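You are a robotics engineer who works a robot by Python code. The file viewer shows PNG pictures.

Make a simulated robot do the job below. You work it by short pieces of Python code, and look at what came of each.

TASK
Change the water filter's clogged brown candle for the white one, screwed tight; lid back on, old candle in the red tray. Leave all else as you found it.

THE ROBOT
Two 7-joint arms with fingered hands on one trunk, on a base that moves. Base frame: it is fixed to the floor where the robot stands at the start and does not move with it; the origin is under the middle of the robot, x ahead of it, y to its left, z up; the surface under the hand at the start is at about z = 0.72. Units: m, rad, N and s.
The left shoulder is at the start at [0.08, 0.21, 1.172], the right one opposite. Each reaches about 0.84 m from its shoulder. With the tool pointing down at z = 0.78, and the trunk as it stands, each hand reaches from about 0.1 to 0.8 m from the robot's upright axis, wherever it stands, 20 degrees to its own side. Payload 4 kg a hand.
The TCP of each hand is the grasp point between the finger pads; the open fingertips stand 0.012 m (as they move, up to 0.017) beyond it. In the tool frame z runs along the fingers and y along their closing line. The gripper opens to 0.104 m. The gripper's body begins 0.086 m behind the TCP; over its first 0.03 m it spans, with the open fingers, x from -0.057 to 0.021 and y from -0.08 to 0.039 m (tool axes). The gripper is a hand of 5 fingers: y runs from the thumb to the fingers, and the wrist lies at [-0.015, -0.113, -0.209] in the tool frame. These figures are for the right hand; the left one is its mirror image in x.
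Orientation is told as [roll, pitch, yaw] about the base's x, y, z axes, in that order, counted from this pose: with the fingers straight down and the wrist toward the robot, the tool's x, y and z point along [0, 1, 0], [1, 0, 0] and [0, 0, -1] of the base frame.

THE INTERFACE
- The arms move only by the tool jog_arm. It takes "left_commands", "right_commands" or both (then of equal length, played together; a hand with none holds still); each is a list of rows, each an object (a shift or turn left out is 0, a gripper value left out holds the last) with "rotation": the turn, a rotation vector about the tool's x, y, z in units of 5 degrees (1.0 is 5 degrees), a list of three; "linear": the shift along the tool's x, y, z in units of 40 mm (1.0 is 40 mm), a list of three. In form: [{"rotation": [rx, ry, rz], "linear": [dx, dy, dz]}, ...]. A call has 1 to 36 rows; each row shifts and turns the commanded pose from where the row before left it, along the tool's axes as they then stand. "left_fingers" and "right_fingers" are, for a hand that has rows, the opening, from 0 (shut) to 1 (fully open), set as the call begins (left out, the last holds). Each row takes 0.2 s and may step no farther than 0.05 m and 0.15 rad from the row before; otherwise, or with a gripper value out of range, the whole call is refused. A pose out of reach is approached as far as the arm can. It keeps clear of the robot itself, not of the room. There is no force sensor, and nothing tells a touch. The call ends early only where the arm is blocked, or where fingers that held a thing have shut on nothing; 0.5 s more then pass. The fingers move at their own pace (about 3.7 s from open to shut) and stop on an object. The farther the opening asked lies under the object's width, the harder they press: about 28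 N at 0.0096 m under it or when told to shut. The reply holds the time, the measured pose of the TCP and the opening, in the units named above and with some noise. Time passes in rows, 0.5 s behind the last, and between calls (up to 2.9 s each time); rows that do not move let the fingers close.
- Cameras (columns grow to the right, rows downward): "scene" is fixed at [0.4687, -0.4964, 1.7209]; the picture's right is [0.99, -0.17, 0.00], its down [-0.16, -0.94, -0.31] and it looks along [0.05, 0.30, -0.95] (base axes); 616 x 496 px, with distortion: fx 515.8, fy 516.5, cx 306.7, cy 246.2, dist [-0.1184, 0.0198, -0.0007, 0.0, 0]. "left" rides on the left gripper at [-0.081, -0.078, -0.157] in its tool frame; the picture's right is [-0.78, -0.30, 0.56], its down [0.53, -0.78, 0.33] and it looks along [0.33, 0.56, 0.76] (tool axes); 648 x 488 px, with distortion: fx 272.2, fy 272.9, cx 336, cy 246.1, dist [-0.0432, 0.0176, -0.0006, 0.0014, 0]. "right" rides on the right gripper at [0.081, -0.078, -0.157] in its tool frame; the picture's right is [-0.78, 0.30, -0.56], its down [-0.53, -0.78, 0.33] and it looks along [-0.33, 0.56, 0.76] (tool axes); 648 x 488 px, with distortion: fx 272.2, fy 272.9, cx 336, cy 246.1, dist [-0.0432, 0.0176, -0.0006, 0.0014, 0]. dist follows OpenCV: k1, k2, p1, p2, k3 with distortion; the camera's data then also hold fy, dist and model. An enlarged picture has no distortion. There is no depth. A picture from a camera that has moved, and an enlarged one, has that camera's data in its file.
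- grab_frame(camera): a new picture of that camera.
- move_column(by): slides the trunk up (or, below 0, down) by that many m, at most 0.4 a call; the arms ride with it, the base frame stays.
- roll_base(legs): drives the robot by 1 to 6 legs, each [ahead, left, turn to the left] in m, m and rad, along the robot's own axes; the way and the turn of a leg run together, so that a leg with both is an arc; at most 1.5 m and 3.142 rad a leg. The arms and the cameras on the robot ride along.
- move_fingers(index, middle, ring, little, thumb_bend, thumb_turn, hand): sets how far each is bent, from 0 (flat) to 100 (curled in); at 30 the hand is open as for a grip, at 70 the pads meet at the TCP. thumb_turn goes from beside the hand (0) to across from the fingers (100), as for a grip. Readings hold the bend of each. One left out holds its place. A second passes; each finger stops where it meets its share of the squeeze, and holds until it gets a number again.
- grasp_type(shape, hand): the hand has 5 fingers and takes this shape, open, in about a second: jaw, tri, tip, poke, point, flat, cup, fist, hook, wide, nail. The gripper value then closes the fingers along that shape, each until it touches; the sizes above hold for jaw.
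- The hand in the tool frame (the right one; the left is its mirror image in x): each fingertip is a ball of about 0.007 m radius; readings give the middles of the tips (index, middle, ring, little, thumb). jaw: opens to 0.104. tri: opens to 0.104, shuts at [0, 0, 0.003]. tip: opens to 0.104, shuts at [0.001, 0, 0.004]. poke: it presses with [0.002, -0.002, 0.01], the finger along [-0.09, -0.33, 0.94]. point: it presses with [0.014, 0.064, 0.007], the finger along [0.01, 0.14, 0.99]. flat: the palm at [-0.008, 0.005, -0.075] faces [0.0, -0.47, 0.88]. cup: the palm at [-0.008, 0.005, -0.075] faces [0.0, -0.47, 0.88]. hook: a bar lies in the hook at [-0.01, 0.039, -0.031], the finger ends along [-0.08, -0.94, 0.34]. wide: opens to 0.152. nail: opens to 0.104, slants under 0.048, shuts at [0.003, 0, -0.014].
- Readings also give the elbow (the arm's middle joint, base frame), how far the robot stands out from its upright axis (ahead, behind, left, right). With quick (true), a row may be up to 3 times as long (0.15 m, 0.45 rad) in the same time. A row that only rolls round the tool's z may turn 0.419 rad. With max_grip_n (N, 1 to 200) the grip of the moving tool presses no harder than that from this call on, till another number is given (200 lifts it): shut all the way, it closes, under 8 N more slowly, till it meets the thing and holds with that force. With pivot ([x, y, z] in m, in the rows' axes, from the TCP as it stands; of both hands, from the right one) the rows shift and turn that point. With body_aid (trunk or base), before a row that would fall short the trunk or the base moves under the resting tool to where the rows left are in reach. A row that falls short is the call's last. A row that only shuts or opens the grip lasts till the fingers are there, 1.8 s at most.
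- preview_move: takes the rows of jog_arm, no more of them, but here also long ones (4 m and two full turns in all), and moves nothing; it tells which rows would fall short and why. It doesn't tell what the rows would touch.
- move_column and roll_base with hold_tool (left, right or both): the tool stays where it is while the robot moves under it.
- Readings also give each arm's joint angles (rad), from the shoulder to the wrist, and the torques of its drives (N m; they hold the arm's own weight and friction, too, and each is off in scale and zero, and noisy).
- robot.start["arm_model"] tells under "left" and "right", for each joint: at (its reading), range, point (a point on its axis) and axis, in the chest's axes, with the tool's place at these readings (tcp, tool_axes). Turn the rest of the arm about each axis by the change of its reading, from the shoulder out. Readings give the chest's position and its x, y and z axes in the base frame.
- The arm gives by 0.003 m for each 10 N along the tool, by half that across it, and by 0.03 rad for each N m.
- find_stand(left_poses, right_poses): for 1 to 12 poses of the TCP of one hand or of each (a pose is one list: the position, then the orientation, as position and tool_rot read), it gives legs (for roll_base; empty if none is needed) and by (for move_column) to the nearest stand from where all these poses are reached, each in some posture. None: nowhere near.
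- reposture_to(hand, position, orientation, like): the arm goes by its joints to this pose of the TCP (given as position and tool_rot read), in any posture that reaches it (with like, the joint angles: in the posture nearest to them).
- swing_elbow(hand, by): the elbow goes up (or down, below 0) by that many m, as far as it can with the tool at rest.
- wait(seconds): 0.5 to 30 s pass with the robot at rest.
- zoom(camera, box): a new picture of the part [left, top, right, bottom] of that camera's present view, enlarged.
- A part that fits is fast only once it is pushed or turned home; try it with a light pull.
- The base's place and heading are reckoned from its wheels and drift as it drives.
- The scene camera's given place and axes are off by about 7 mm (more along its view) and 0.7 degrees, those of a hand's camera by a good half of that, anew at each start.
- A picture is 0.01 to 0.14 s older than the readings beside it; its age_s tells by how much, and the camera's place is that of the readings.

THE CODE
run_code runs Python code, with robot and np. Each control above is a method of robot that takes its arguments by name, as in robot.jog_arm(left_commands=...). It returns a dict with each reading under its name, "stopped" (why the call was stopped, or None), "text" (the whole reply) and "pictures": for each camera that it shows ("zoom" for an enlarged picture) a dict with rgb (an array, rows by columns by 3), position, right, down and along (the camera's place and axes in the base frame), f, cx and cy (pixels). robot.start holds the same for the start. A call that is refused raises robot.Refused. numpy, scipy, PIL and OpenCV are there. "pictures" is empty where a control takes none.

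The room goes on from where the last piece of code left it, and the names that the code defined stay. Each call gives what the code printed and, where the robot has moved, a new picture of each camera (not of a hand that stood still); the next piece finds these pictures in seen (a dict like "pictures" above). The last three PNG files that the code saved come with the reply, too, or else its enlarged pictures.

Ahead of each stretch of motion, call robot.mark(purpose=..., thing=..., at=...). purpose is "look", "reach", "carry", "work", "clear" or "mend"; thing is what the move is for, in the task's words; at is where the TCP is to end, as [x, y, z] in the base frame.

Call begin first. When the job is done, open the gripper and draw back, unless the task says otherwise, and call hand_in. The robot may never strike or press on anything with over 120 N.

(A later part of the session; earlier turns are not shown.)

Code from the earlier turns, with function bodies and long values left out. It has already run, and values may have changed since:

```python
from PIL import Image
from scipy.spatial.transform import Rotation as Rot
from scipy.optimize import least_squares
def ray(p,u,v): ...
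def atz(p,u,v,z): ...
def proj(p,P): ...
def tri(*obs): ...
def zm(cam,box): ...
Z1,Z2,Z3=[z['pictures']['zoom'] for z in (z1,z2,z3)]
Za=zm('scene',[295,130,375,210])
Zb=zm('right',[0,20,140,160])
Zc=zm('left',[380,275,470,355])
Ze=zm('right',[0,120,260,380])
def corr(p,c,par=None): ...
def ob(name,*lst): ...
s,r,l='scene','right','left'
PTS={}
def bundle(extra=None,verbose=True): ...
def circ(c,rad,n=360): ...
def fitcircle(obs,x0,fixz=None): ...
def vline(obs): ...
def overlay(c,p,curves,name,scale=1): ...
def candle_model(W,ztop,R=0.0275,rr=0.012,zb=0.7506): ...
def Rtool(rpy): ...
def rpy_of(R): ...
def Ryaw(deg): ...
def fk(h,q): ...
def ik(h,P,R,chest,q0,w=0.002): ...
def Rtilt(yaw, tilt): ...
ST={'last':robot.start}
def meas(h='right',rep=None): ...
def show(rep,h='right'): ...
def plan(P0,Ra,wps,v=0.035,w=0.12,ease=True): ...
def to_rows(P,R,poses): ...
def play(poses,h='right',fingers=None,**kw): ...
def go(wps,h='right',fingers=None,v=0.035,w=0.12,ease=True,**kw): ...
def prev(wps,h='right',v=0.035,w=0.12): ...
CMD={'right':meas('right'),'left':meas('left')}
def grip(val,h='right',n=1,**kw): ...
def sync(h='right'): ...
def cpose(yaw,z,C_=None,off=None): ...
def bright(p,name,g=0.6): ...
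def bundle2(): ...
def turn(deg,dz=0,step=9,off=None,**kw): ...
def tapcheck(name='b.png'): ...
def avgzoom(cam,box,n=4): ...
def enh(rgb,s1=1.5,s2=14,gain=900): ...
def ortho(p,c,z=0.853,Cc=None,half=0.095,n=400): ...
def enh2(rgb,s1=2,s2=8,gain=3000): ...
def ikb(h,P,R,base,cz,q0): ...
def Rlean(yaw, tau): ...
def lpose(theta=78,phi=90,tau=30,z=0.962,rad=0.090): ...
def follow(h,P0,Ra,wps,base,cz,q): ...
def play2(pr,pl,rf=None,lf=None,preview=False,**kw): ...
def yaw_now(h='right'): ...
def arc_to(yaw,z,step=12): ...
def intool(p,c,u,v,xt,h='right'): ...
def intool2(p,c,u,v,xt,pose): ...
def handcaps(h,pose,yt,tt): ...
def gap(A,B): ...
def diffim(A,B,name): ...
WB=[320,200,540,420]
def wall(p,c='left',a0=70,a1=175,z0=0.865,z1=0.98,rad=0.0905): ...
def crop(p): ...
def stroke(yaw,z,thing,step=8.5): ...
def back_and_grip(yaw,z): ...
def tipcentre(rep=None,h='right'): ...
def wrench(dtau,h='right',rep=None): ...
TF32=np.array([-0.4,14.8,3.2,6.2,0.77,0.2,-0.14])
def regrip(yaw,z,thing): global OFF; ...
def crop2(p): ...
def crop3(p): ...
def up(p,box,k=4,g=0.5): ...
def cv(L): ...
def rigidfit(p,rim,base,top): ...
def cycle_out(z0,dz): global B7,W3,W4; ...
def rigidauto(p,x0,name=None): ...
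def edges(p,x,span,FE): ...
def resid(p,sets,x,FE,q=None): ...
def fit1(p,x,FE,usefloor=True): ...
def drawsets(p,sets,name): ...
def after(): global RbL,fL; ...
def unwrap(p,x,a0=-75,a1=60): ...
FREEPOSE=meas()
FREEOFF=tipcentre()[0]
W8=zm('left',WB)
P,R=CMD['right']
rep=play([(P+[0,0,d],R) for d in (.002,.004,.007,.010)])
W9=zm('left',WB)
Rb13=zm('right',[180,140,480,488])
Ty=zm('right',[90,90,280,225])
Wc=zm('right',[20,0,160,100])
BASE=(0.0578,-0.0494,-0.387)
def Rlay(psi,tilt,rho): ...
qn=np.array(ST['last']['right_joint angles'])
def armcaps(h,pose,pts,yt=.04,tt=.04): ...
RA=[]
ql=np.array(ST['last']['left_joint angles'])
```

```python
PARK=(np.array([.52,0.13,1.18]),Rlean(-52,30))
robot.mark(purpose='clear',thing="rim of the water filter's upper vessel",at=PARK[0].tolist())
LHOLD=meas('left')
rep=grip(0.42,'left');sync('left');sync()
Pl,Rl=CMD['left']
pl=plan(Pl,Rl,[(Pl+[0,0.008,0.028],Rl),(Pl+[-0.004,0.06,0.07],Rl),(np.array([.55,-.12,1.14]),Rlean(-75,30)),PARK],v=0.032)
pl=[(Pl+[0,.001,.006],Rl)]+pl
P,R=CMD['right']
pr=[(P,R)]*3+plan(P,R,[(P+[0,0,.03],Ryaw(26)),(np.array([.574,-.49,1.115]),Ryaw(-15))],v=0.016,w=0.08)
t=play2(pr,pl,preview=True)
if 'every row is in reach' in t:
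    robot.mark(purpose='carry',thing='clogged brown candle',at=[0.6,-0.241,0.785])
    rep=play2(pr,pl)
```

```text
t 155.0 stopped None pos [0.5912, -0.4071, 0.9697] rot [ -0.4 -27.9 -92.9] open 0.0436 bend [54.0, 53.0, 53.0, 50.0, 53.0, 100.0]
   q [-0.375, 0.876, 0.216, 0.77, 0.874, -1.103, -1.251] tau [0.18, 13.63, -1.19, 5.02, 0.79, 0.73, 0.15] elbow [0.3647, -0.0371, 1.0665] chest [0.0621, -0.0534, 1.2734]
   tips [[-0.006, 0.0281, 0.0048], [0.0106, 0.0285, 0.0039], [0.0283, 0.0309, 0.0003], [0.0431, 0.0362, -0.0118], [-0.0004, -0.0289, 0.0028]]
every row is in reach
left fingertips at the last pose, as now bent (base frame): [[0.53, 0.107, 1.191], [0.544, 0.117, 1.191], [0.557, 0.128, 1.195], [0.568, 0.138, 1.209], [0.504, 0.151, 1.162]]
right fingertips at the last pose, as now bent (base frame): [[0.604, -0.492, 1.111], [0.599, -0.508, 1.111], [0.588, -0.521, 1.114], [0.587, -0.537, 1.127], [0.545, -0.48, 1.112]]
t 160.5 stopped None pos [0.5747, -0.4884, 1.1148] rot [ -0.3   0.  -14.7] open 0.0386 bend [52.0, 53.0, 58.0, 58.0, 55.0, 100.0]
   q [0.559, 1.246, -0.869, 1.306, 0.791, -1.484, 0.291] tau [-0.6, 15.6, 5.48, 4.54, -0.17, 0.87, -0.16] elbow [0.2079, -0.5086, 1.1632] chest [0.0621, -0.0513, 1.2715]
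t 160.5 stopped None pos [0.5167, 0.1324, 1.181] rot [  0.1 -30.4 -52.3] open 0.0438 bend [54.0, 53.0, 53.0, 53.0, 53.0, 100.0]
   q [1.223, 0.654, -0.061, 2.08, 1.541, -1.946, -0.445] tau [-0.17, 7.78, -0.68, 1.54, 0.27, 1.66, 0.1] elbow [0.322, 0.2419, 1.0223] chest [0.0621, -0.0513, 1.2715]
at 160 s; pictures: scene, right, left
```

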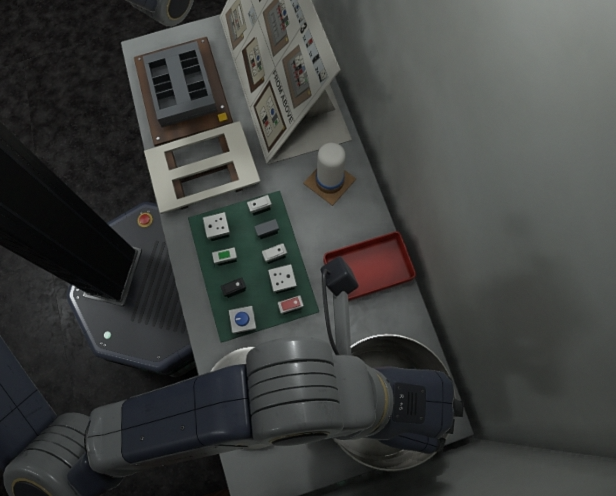

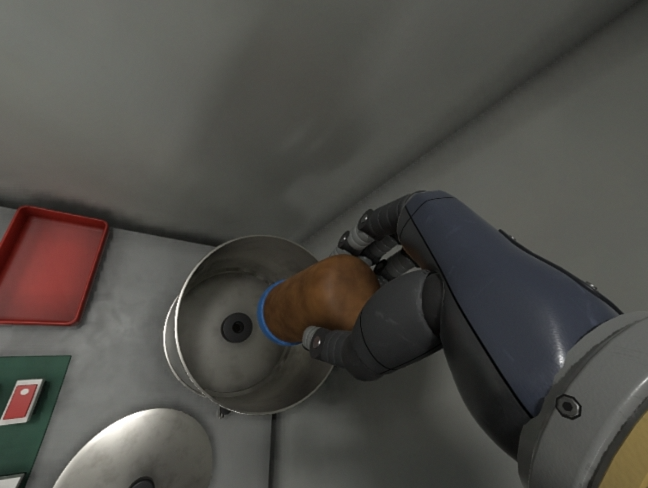

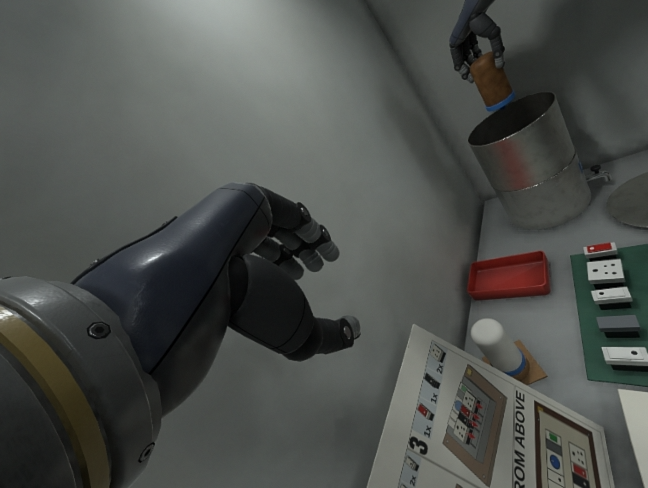

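```python
S7=dict(seen);UPPOSE=meas()
Sk=zm('right',[205,300,270,355]);bright(Sk,'a.png')
Lk=zm('left',[440,20,550,130]);bright(Lk,'b.png')
Vk=zm('right',[150,220,400,430]);bright(Vk,'c.png')
```

```text
at 160 s; pictures: a.png, b.png, c.png
```

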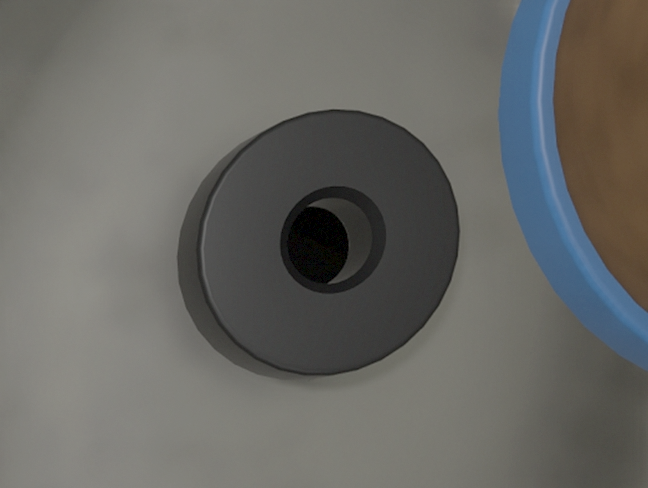

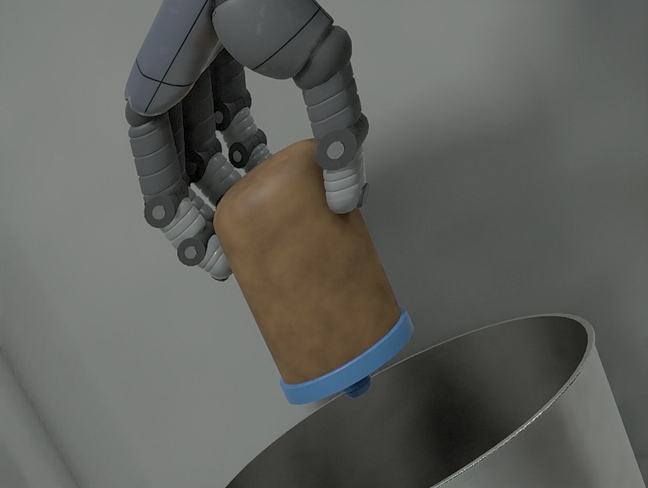

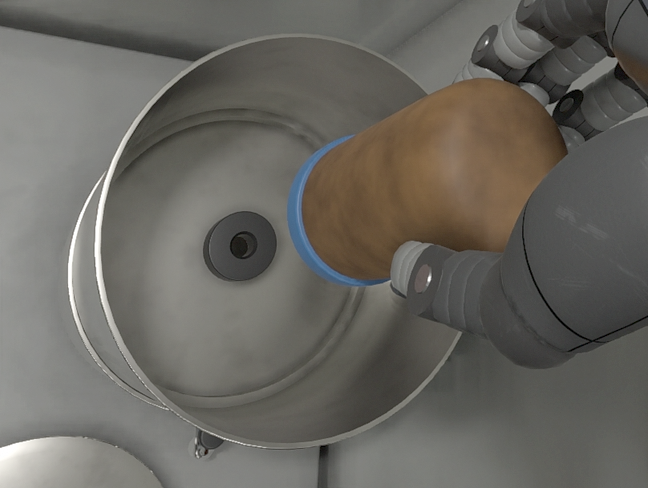

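```python
for z in (0.86,0.865): print(fitcircle([(r,Sk,[(280,243),(386,236),(335,185),(330,294)])],[.573,-.492,z,.008],z))
sync();P,R=CMD['right']
wps=[([.572,-.39,1.115],Rlay(8,8,-55)),([.578,-.29,1.08],Rlay(8,25,-38)),([.588,-.245,0.99],Rlay(8,48,-24))]
rows=to_rows(P,R,plan(P,R,wps,v=0.028));t=robot.preview_move(right_commands=rows)['text'];print(t)
if 'every row is in reach' in t:
    robot.mark(purpose='carry',thing='clogged brown candle',at=[0.6,-0.241,0.785])
    rep=go(wps,v=0.028)
    if not rep['stopped']:
        rep=robot.move_column(by=-0.11);show(rep);show(rep,'left');sync();sync('left')
        prev([([.598,-.242,0.805],Rlay(8,65,-16))],v=0.015)
```

```text
(array([ 0.5786, -0.4914,  0.86  ,  0.0085]), np.float64(6.470533651724286e-05))
(array([ 0.5779, -0.4902,  0.865 ,  0.0084]), np.float64(6.391280100330986e-05))
every row is in reach
right fingertips at the last pose, as now bent (base frame): [[0.606, -0.269, 1.0], [0.595, -0.276, 0.989], [0.583, -0.278, 0.978], [0.566, -0.289, 0.976], [0.58, -0.218, 0.98]]
t 164.1 stopped None pos [0.5894, -0.2447, 0.9896] rot [ 45.3 -17.6 -65.4] open 0.0388 bend [53.0, 53.0, 58.0, 58.0, 55.0, 100.0]
   q [0.241, 0.592, -1.33, 1.609, -0.574, -1.337, 2.108] tau [-0.22, 9.55, 3.51, 6.91, -1.52, 0.32, -0.06] elbow [0.1762, -0.386, 1.0198] chest [0.0618, -0.0507, 1.2734]
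   rows 13 err mm [ 1.4  0.3 -0.4] deg [-0.09  0.06  0.01]
t 166.0 stopped None pos [0.5896, -0.2456, 0.882] rot [ 45.4 -17.8 -65.4] open 0.0388 bend [52.0, 53.0, 59.0, 58.0, 55.0, 100.0]
   q [0.243, 0.592, -1.326, 1.611, -0.574, -1.337, 2.107] tau [-0.36, 9.93, 3.35, 6.72, -1.62, 0.38, -0.02] elbow [0.1784, -0.3862, 0.9143] chest [0.0614, -0.0503, 1.1616]
t 166.0 stopped None pos [0.5171, 0.1333, 1.072] rot [  0.1 -30.5 -52.1] open 0.0438 bend [54.0, 53.0, 53.0, 53.0, 53.0, 100.0]
   q [1.229, 0.653, -0.068, 2.082, 1.541, -1.941, -0.443] tau [0.42, 7.79, -0.65, 1.66, 0.26, 1.59, 0.09] elbow [0.3205, 0.2416, 0.9154] chest [0.0614, -0.0503, 1.1616]
7 rows
every row is in reach
right fingertips at the last pose, as now bent (base frame): [[0.611, -0.266, 0.814], [0.603, -0.272, 0.799], [0.594, -0.27, 0.784], [0.577, -0.28, 0.777], [0.593, -0.212, 0.794]]
at 166 s; pictures: scene, right, left
```

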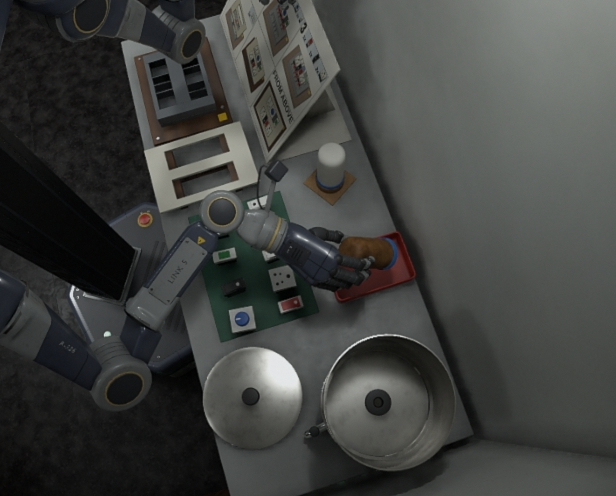

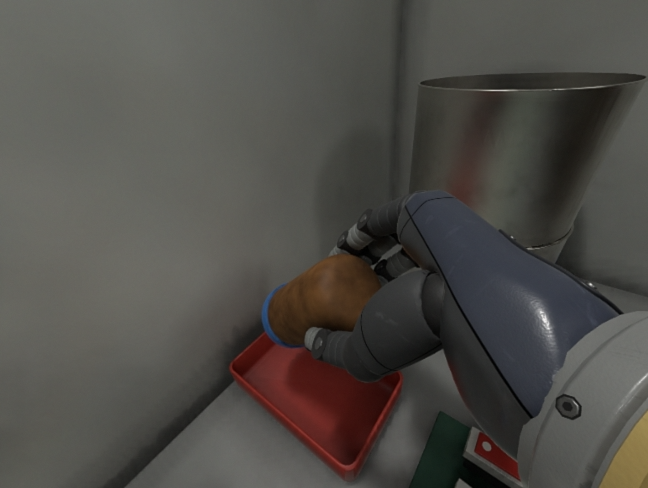

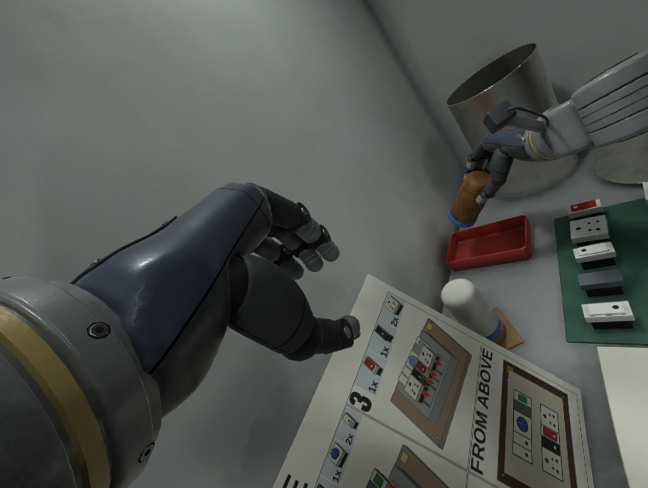

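```python
S8=dict(seen)
Ss=zm('scene',[280,310,490,490]);Ss2=zm('scene',[355,380,400,425])
Ck=zm('right',[220,230,420,488]);bright(Ck,'a.png')
bright(zm('right',[400,60,648,300]),'b.png')
Image.fromarray(np.hstack([Ss['rgb'],Ss2['rgb']])).save('c.png')
```

```text
at 166 s; pictures: a.png, b.png, c.png
```

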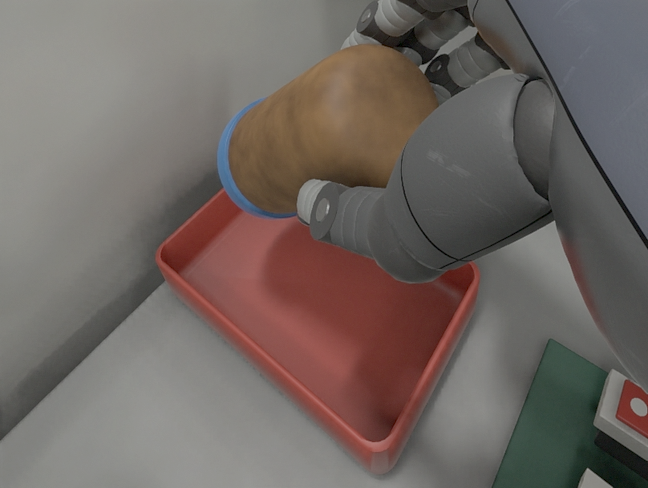

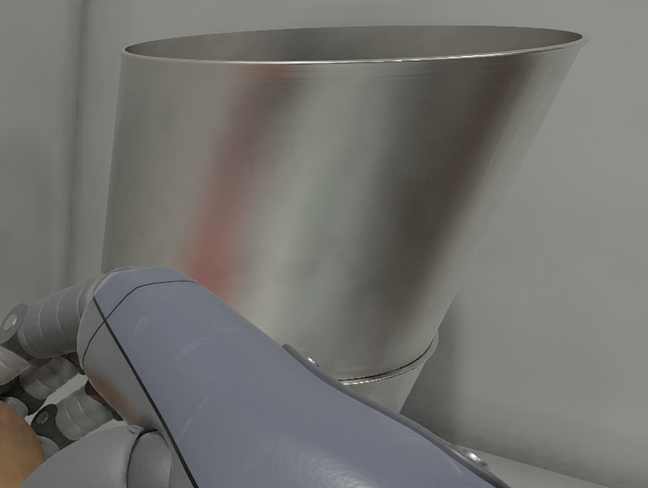

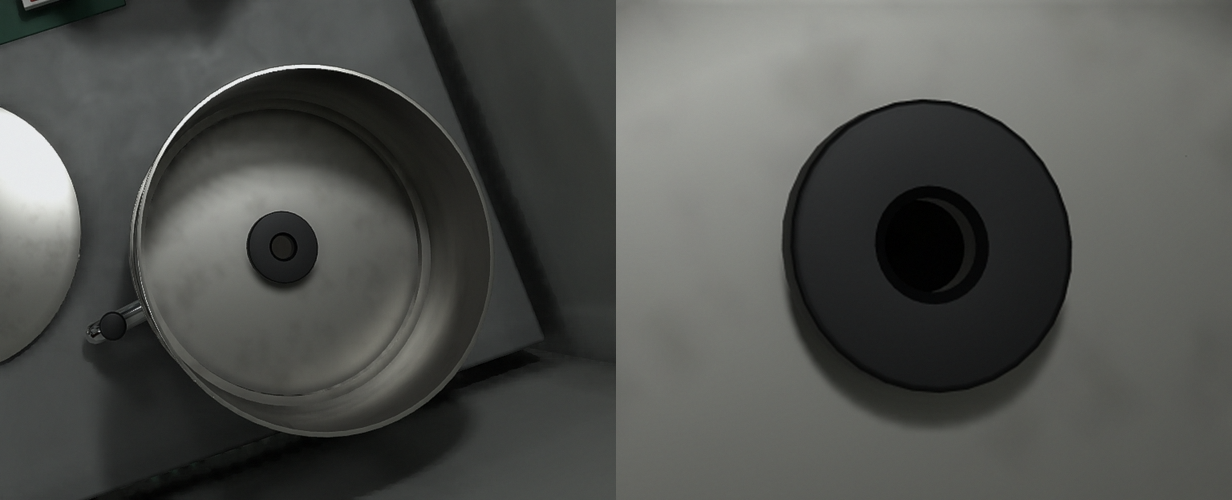

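```python
def candlefit(views,pose,tipc=None,x0=(-.003,0,.072,0,0)):
    """views: (cam,pic,basepts,sidepts,toppts); returns base-boundary centre and axis (toward stem) in the tool frame"""
    P,R=pose;V=[]
    for c,p,b,sd,tp in views:
        q=corr(p,c);o=R.T@(q['position']-P)
        V.append((o,[np.array([R.T@ray(q,*u)[1] for u in L]).reshape(-1,3) for L in (b,sd,tp)],1 if c=='right' else .15))
    def res(x):
        a=np.array([x[3],x[4],1]);a/=np.linalg.norm(a);out=[]
        for o,(b,sd,tp),w in V:
            for D,cen,rad_ in ((b,x[:3],.0272),(tp,x[:3]-.086*a,.0262)):
                if len(D): Q=o+D*(((cen-o)@a)/(D@a))[:,None];out+=list(w*(np.linalg.norm(Q-cen,axis=1)-rad_)/.0002)
            if len(sd): N=np.cross(sd,a);N/=np.linalg.norm(N,axis=1)[:,None];out+=list(w*(np.abs(N@(x[:3]-o))-.0272)/.0002)
        if tipc is not None: out+=list((x[:3]+a*(.004-x[2])/a[2]-tipc)[:2]/.001)
        return out
    so=least_squares(res,x0,x_scale=.01);a=np.array([*so.x[3:],1]);return so.x[:3],a/np.linalg.norm(a),np.abs(so.fun).max()
cb,ca,e=candlefit([(r,Vk,[(302,205),(310,175),(335,148),(306,236),(330,267),(365,280)],[(380,122),(420,100)],[(490,78),(530,93),(558,128)])],UPPOSE,tipcentre()[0]);print(cb,ca,e,tipcentre())
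cb,ca,e=candlefit([(r,Ck,[(229,160),(237,128),(255,108),(235,183),(255,205),(280,213)],[(285,84),(320,62)],[(368,44),(405,55),(430,85)])],meas(),tipcentre()[0]);print(cb,ca,e)
print('tray',[atz(corr(Ck,r),*p,0.75).round(3) for p in [(152,258),(383,457),(482,266)]],atz(corr(Ck,r),550,340,.7225),PTS['m1'])
Rl_=Rlay(8,66,-15);aw=Rl_@ca;print('axis world',aw,np.degrees(np.arcsin(-aw[2])))
bot=Rl_@(cb+ca*.008);dn=np.array([0,0,-1])+aw*aw[2];dn/=np.linalg.norm(dn);print('low edge',bot+dn*.029,'stem',Rl_@(cb+ca*.028),'top',Rl_@(cb-ca*.096))
```

```text
[-0.0007  0.0006  0.0707] [ 0.0129 -0.0022  0.9999] 2.1145386028816744 (array([-0.0025,  0.0008,  0.    ]), np.float64(0.03048816508503998))
[-0.0065 -0.0003  0.0716] [-0.0614 -0.004   0.9981] 3.5733453512706674
tray [array([ 0.7  , -0.178,  0.75 ]), array([ 0.543, -0.202,  0.75 ]), array([ 0.558, -0.3  ,  0.75 ])] [ 0.5165 -0.3042  0.7225] [ 0.517  -0.3041  0.7226]
axis world [ 0.8803  0.1116 -0.4611] 27.45557215122418
low edge [ 0.0562  0.0066 -0.0644] stem [ 0.0871  0.0105 -0.0478] top [-0.0221 -0.0034  0.0093]
at 166 s; pictures: none, as the robot has not moved
```

```python
sync();Rl_=Rlay(8,64,-18)
robot.mark(purpose='carry',thing='clogged brown candle',at=[0.613,-0.235,0.787])
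rep=go([([.608,-.237,0.825],Rlay(8,62,-19)),([.613,-.235,0.798],Rl_)],v=0.014,w=0.06)
TL=np.array(rep['right_joint torques'])
bright(zm('left',[430,120,648,330]),'a.png');bright(zm('right',[200,220,440,440]),'b.png');bright(zm('scene',[280,200,440,330]),'c.png',.8)
```

```text
t 168.1 stopped None pos [0.6121, -0.2346, 0.7958] rot [ 62.7 -16.2 -73.7] open 0.0388 bend [53.0, 53.0, 59.0, 58.0, 55.0, 100.0]
   q [0.12, 0.501, -1.363, 1.189, -0.969, -1.152, 2.805] tau [-0.13, 10.31, 3.07, 7.15, -1.48, -0.57, -0.07] elbow [0.1677, -0.3592, 0.8961] chest [0.0617, -0.0501, 1.1621]
   rows 8 err mm [-0.9  0.4 -2.2] deg [-0.12  0.08  0.18]
at 168 s; pictures: scene, right, a.png, b.png, c.png
```

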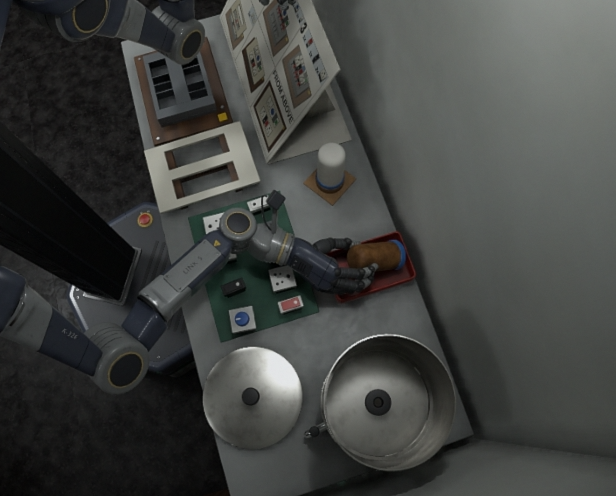

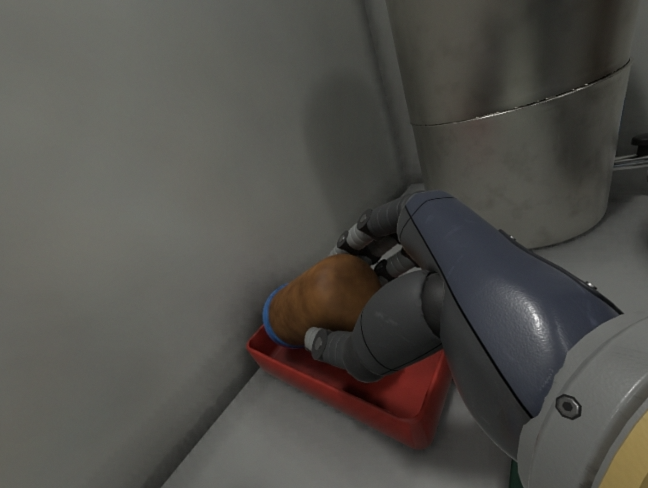

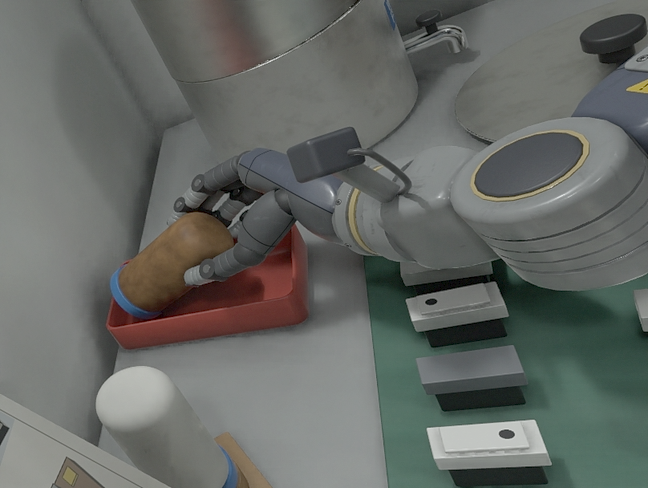

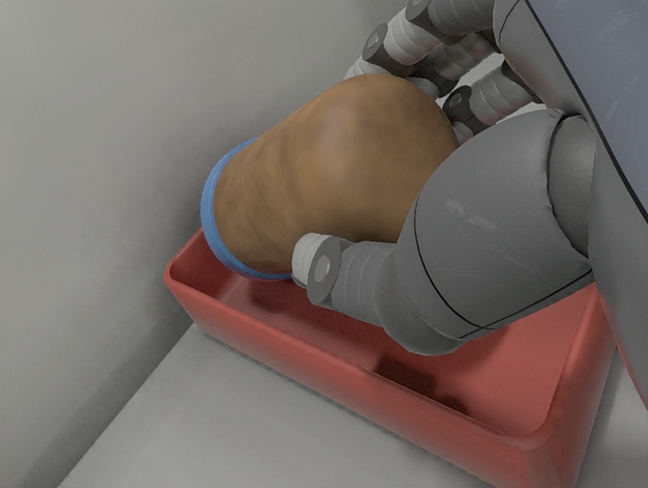

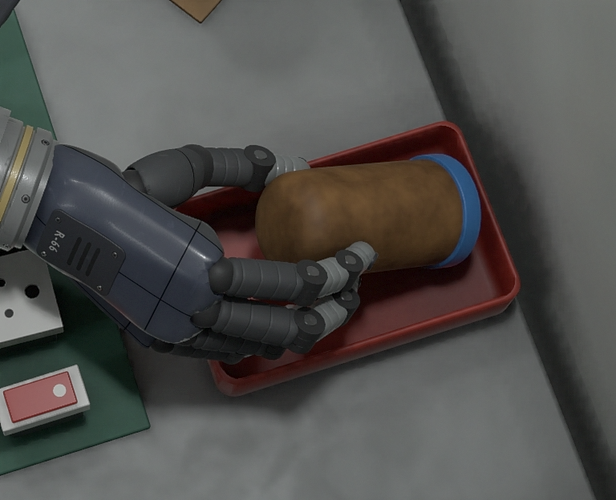

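```python
sync();P,R=CMD['right']
rep=play([(P+np.array([-.005,-.001,-.010])*t,R) for t in (.25,.55,.8,1)])
print(wrench(np.array(rep['right_joint torques'])-TL))
bright(zm('right',[200,220,440,440]),'a.png')
robot.mark(purpose='clear',thing='clogged brown candle',at=[0.58,-0.23,0.88])
rep=grip(0.68)
bright(zm('right',[200,220,440,440]),'b.png');bright(zm('scene',[280,200,440,330]),'c.png',.8)
```

```text
t 169.2 stopped None pos [0.6062, -0.2355, 0.787] rot [ 62.9 -16.2 -73.8] open 0.0388 bend [52.0, 53.0, 59.0, 58.0, 55.0, 100.0]
   q [0.133, 0.483, -1.375, 1.175, -0.995, -1.147, 2.831] tau [-0.34, 9.07, 2.46, 6.5, -1.13, -0.42, -0.16] elbow [0.1635, -0.3606, 0.8974] chest [0.0622, -0.05, 1.1623]
   rows 4 err mm [-0.9  0.1  1.2] deg [ 0.03 -0.11 -0.08]
(array([-1.06,  0.1 , -2.25, -0.03, -0.12,  0.13]), array([2.22, 1.6 , 1.05, 0.14, 0.22, 0.52]))
t 171.3 stopped None pos [0.6074, -0.2358, 0.7867] rot [ 62.9 -16.2 -73.7] open 0.0719 bend [43.0, 43.0, 43.0, 43.0, 43.0, 99.0]
   q [0.124, 0.483, -1.374, 1.168, -0.995, -1.147, 2.838] tau [-0.8, 9.29, 2.83, 5.98, -1.01, -0.68, -0.19] elbow [0.1623, -0.3584, 0.894] chest [0.0622, -0.0499, 1.1622]
   tips [[0.0062, 0.0416, 0.004], [-0.0109, 0.0427, 0.0036], [-0.0276, 0.0426, 0.0006], [-0.0425, 0.0445, -0.0131], [0.0005, -0.0436, 0.0025]]
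at 171 s; pictures: scene, right, a.png, b.png, c.png
```

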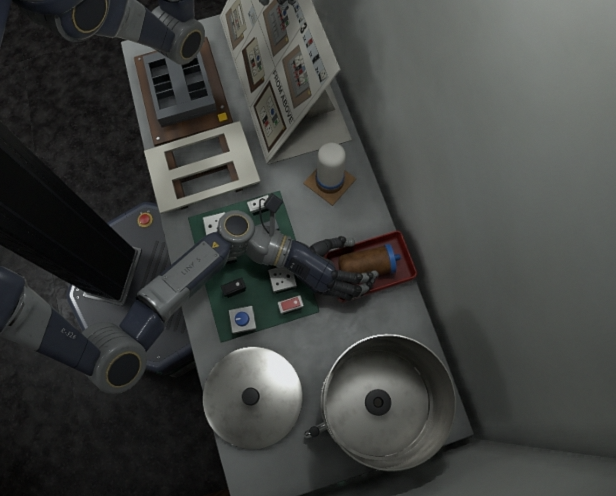

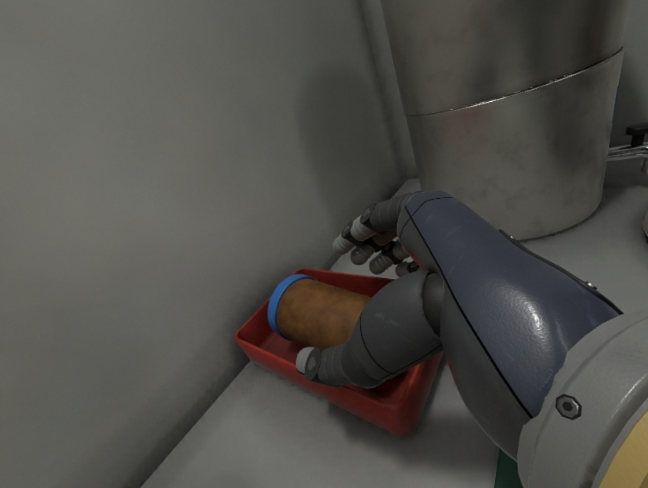

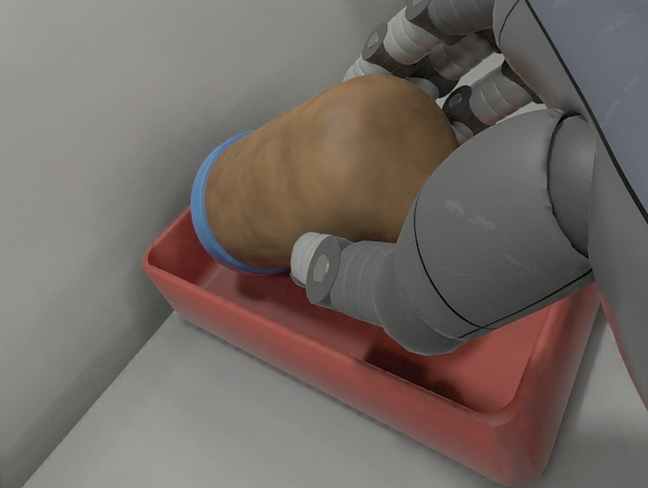

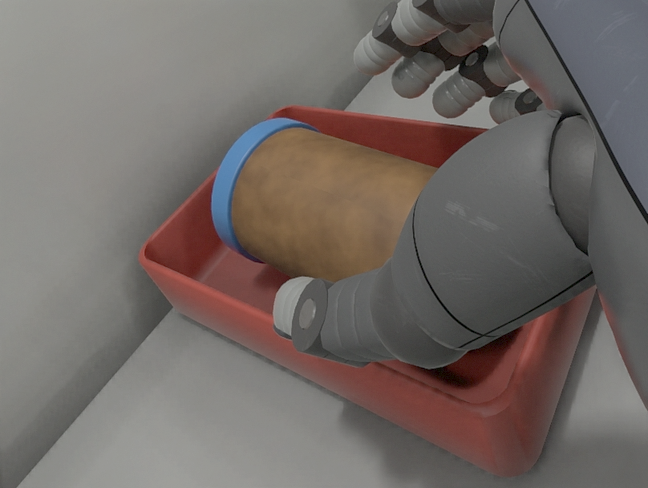

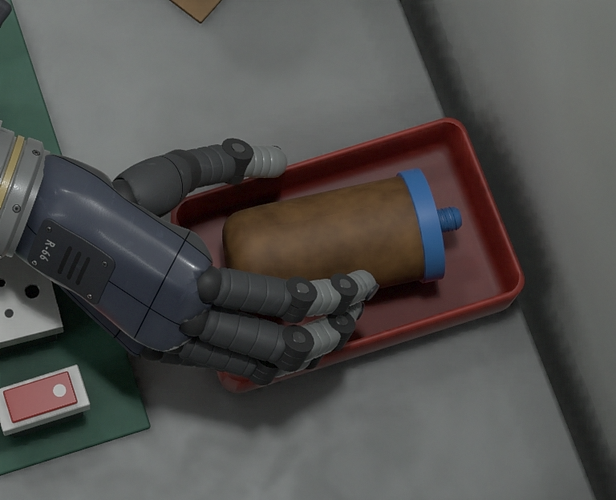

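```python
wf=fitcircle([(s,Za,[(196,295),(210,327),(240,348),(277,355),(315,347),(345,325),(360,290)]),(r,Zb,[(92,292),(120,320),(160,339),(205,346),(245,338),(266,315)]),(l,Zc,[(350,163),(385,195),(400,245),(388,292),(355,322),(310,332)]),(r,Wc,[(197,102),(230,148),(290,186),(370,208),(420,202),(443,178)])],[.586,-.03,.757,.027]);print(wf)
W=wf[0][:2]
sync();P,R=CMD['right'];OFFW=np.array([-0.004,-0.0005,0])
wps=[(P+[-.008,0,.05],R),([.575,-.19,.90],Rlay(40,28,-35)),([.578,-.09,.905],Ryaw(12)),cpose(20,.885,W,OFFW)]
poses=plan(P,R,wps,v=0.03,w=0.13)
for p_,R_ in poses[::2]: print(p_.round(3),np.degrees(rpy_of(R_)).round(),'cam',(p_+R_@[.085,-.085,-.168]).round(3),'wrist',(p_+R_@[-.015,-.113,-.209]).round(3))
t=robot.preview_move(right_commands=to_rows(P,R,poses))['text'];print(t)
if 'every row is in reach' in t:
    robot.mark(purpose='reach',thing='white candle',at=cpose(20,.828,W,OFFW)[0].tolist())
    rep=play(poses,fingers=0.8)
    Wk=zm('right',[200,250,370,390]);bright(Wk,'a.png',.8)
```

```text
(array([ 0.5864, -0.0334,  0.7528,  0.0271]), np.float64(0.0014077124499365032))
[ 0.605 -0.236  0.801] [ 63. -16. -74.] cam [ 0.464 -0.148  0.923] wrist [ 0.383 -0.164  0.848]
[ 0.594 -0.234  0.855] [ 61. -17. -71.] cam [ 0.452 -0.149  0.98 ] wrist [ 0.37  -0.171  0.907]
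[ 0.585 -0.225  0.877] [ 51. -20. -57.] cam [ 0.444 -0.153  1.01 ] wrist [ 0.361 -0.197  0.951]
[ 0.58  -0.215  0.888] [ 41. -20. -43.] cam [ 0.443 -0.153  1.031] wrist [ 0.363 -0.218  0.988]
[ 0.576 -0.203  0.896] [ 31. -18. -29.] cam [ 0.447 -0.148  1.047] wrist [ 0.376 -0.231  1.022]
[ 0.575 -0.187  0.901] [ 22. -15. -16.] cam [ 0.454 -0.135  1.06 ] wrist [ 0.398 -0.231  1.054]
[ 0.575 -0.161  0.903] [ 12. -10.  -5.] cam [ 0.465 -0.103  1.068] wrist [ 0.426 -0.206  1.082]
[ 0.577 -0.124  0.905] [ 3. -3.  5.] cam [ 0.475 -0.058  1.072] wrist [ 0.455 -0.162  1.105]
[ 0.58  -0.069  0.901] [-0.  1. 15.] cam [ 0.477 -0.008  1.069] wrist [ 0.477 -0.111  1.111]
[ 0.585 -0.03   0.885] [ 0.  0. 20.] cam [0.477 0.021 1.053] wrist [ 0.484 -0.082  1.094]
every row is in reach
right fingertips at the last pose, as now bent (base frame): [[0.625, -0.009, 0.881], [0.631, -0.025, 0.881], [0.637, -0.04, 0.885], [0.643, -0.055, 0.898], [0.546, -0.044, 0.882]]
t 175.5 stopped None pos [0.5885, -0.0302, 0.8843] rot [-0.1  0.2 19.7] open 0.0838 bend [38.0, 38.0, 38.0, 38.0, 38.0, 98.0]
   q [-0.209, 1.328, -1.468, 1.182, 0.88, -1.07, 0.759] tau [-0.14, 14.01, 5.32, 3.11, -0.44, 0.43, -0.08] elbow [0.3389, -0.3459, 1.0882] chest [0.0617, -0.0495, 1.1624]
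   rows 19 err mm [ 3.  -0.7 -0.7] deg [-0.11  0.14 -0.35]
at 176 s; pictures: scene, right, a.png
```

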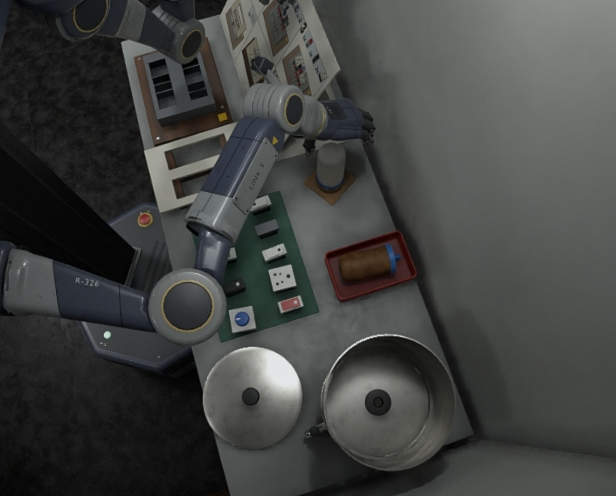

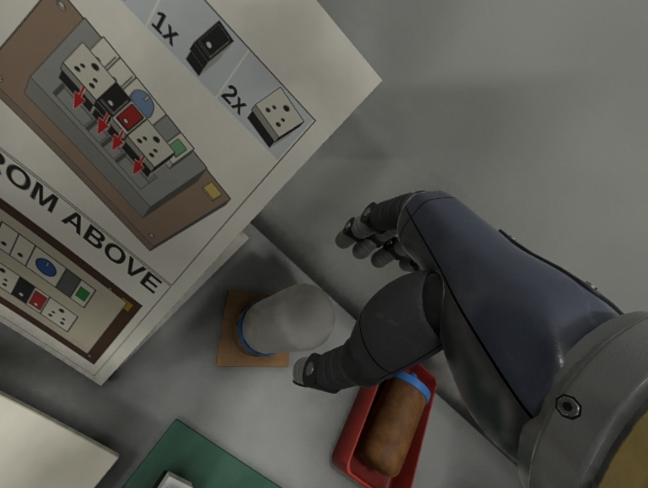

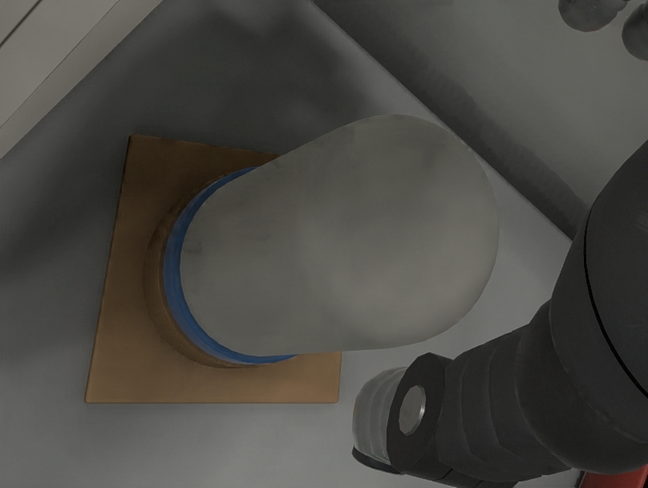

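```python
wb=[(180,262),(190,222),(215,190),(245,173),(186,305),(210,338),(255,356)];wt=[(395,115),(445,130),(484,172),(499,230),(485,285),(445,330)]
for z in (0.752,0.755): print(fitcircle([(r,Wk,wb)],[.586,-.03,z,.027],z),fitcircle([(r,Wk,wt)],[.586,-.03,z+.086,.027],z+.086))
cb,ca,e=candlefit([(r,Wk,wb,[(300,147),(345,125),(350,351)],wt)],meas(),None,(-.003,0,.13,0,0));P,R=meas();print(P+R@cb,R@ca,e)
```

```text
(array([ 0.5843, -0.0365,  0.752 ,  0.0275]), np.float64(0.00021306310614946367)) (array([ 0.5847, -0.037 ,  0.838 ,  0.0257]), np.float64(0.0003258624716821895))
(array([ 0.5833, -0.0359,  0.755 ,  0.0272]), np.float64(0.00021081024192286246)) (array([ 0.5832, -0.0361,  0.841 ,  0.0253]), np.float64(0.0003209183708667365))
[ 0.5842 -0.0363  0.751 ] [-0.0082  0.0103 -0.9999] 2.1067911109035227
at 176 s; pictures: none, as the robot has not moved
```

```python
W=np.array([0.5852,-0.0358]);sync()
robot.mark(purpose='reach',thing='white candle',at=cpose(20,.822,W,OFFW)[0].tolist())
rep=go([cpose(20,.862,W,OFFW),cpose(20,.822,W,OFFW)],v=0.018,fingers=0.72)
P,R=meas()
if not rep['stopped'] and np.linalg.norm((P-cpose(20,.822,W,OFFW)[0])[:2])<0.0035:
    sync();rep=grip(0.0);print(tipcentre())
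Wk2=zm('right',[220,235,390,375]);bright(Wk2,'a.png',.8)
```

```text
t 176.9 stopped None pos [0.5833, -0.0299, 0.8218] rot [ 0.5 -0.1 20.1] open 0.0758 bend [42.0, 41.0, 41.0, 41.0, 41.0, 99.0]
   q [-0.208, 1.216, -1.529, 1.136, 0.792, -0.951, 0.785] tau [-0.79, 13.97, 5.29, 3.14, -0.4, 0.38, -0.15] elbow [0.3284, -0.3436, 1.0557] chest [0.0618, -0.0497, 1.1626]
   rows 5 err mm [-1.   2.  -0.2] deg [0.52 0.07 0.11]
t 179.0 stopped None pos [0.5831, -0.0298, 0.8221] rot [ 0.5 -0.2 20.1] open 0.0394 bend [55.0, 53.0, 58.0, 59.0, 55.0, 100.0]
   q [-0.208, 1.216, -1.529, 1.138, 0.791, -0.951, 0.787] tau [-0.15, 13.95, 5.31, 3.15, -0.37, 0.39, -0.17] elbow [0.3284, -0.3436, 1.0557] chest [0.0617, -0.0496, 1.1626]
   tips [[0.0061, 0.0264, 0.004], [-0.0119, 0.0297, 0.0043], [-0.0284, 0.023, -0.0001], [-0.0434, 0.0239, -0.012], [0.0009, -0.0289, 0.0035]]
(array([-0.0075, -0.0001,  0.    ]), np.float64(0.02993839572978228))
at 179 s; pictures: scene, right, a.png
```

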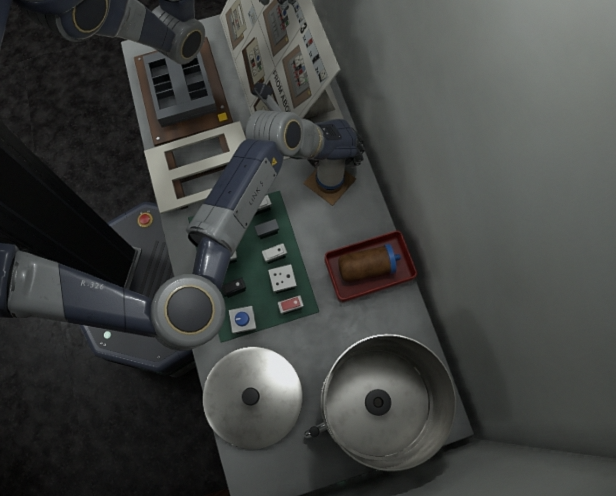

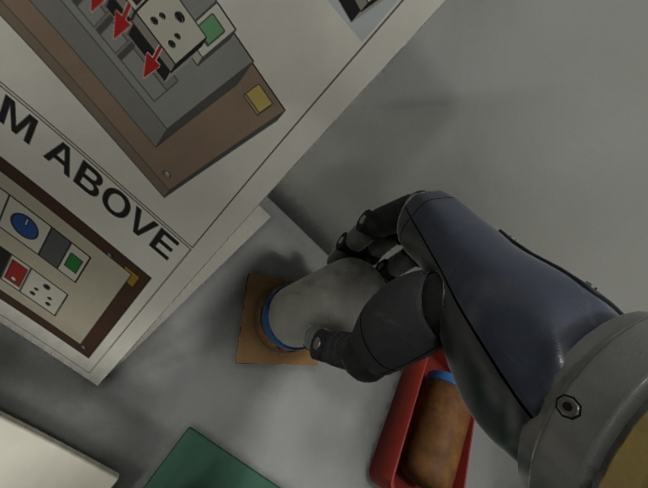

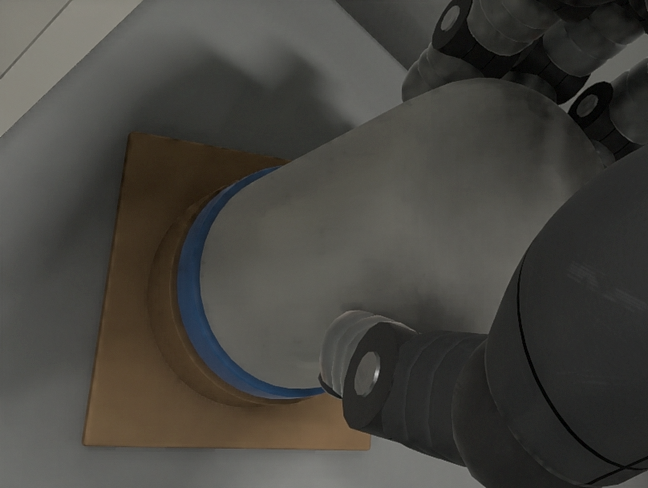

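```python
robot.mark(purpose='carry',thing='white candle',at=[0.575,-0.488,0.945])
rep=robot.move_column(by=0.11);show(rep)
print(tipcentre())
rep=robot.swing_elbow(hand='right',by=-0.10);show(rep);sync();sync('left')
Wk3=zm('right',[220,235,390,375]);bright(Wk3,'a.png',.8)
Wl3=zm('left',[380,120,600,340]);bright(Wl3,'b.png',.7);WPOSE=meas()
```

```text
t 180.9 stopped None pos [0.5844, -0.0309, 0.931] rot [ 0.5 -0.1 20.1] open 0.0375 bend [55.0, 53.0, 59.0, 59.0, 55.0, 100.0]
   q [-0.206, 1.222, -1.538, 1.143, 0.796, -0.948, 0.794] tau [-0.28, 15.57, 6.49, 4.07, -0.39, 0.47, -0.13] elbow [0.3286, -0.3438, 1.1693] chest [0.0616, -0.0488, 1.2725]
(array([-0.006 , -0.0005,  0.    ]), np.float64(0.029679995047002784))
t 182.2 stopped None pos [0.5842, -0.0295, 0.9325] rot [ 0.7 -0.1 20.3] open 0.0374 bend [55.0, 53.0, 59.0, 59.0, 55.0, 100.0]
   q [-0.363, 0.876, -0.86, 1.14, 0.382, -1.157, 0.435] tau [-0.06, 15.04, 3.83, 6.87, -0.33, 0.79, -0.15] elbow [0.2777, -0.2932, 1.0732] chest [0.0612, -0.0483, 1.2729]
at 182 s; pictures: scene, right, left, a.png, b.png
```

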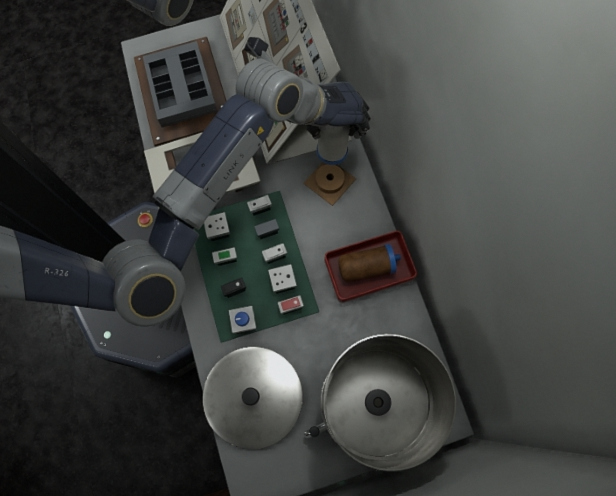

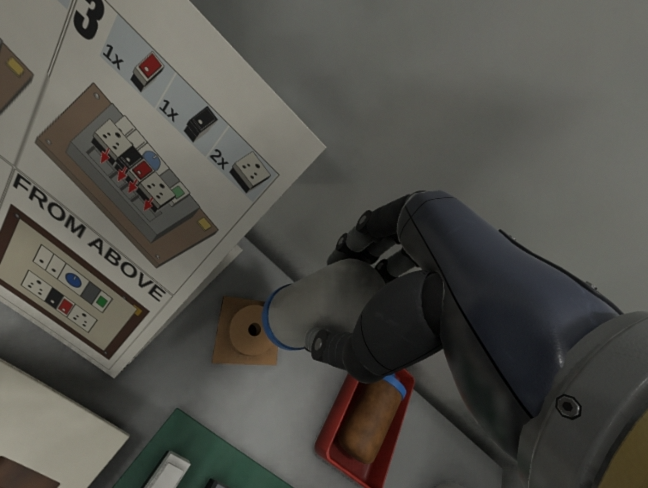

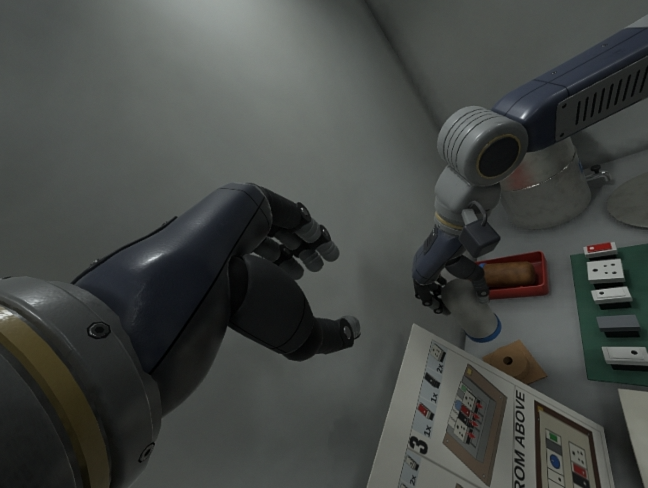

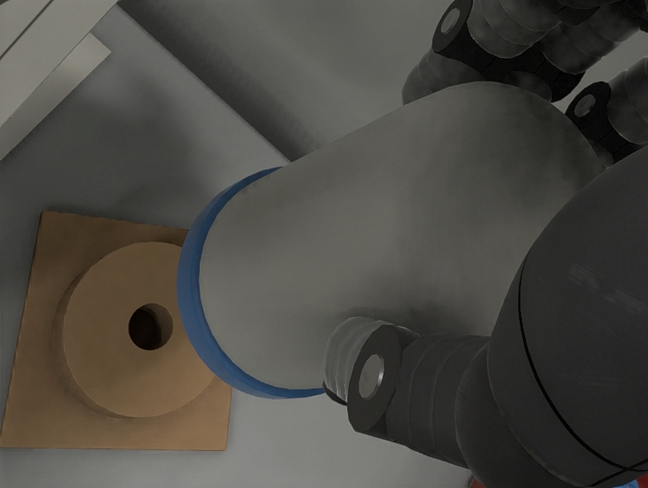

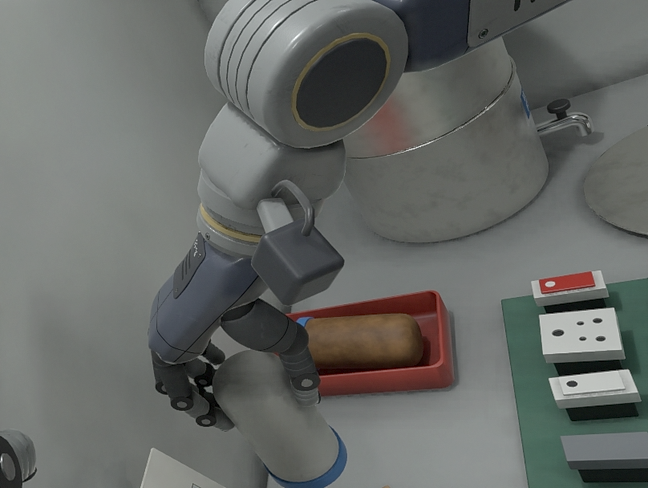

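```python
C=np.array([0.578,-0.4915]);OFF=np.array([-0.006,-0.0005,0])
wps=[([.576,-.15,1.01],Ryaw(18)),([.573,-.33,1.12],Ryaw(18)),cpose(20,1.118)]
poses=plan(*CMD['right'],wps,v=0.032)
t=robot.preview_move(right_commands=to_rows(*CMD['right'],poses))['text'];print(t)
if 'every row is in reach' in t:
    robot.mark(purpose='carry',thing='white candle',at=cpose(30,.945)[0].tolist())
    rep=play(poses)
    Vk2=zm('right',[150,220,400,430]);bright(Vk2,'a.png',.8)
    Lk2=zm('left',[440,20,550,130]);bright(Lk2,'b.png',.8)
    Wk4=zm('right',[205,240,390,370]);bright(Wk4,'c.png',.8);UP2=meas();print(tipcentre())
```

```text
every row is in reach
right fingertips at the last pose, as now bent (base frame): [[0.596, -0.471, 1.116], [0.605, -0.486, 1.116], [0.603, -0.504, 1.121], [0.61, -0.518, 1.133], [0.545, -0.496, 1.117]]
t 186.9 stopped None pos [0.5732, -0.4854, 1.1167] rot [-0.7  0.  19.7] open 0.0375 bend [55.0, 53.0, 59.0, 59.0, 55.0, 100.0]
   q [0.421, 1.185, -0.471, 1.105, 0.894, -1.618, -0.515] tau [-0.65, 16.05, 3.5, 6.31, 0.64, 0.71, -0.1] elbow [0.2344, -0.4746, 1.1416] chest [0.0619, -0.0518, 1.2727]
   rows 18 err mm [-3.2  0.3 -1.3] deg [-0.65 -0.23 -0.35]
(array([-0.0061, -0.0007,  0.    ]), np.float64(0.029946851065495828))
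at 187 s; pictures: scene, right, a.png, b.png, c.png
```

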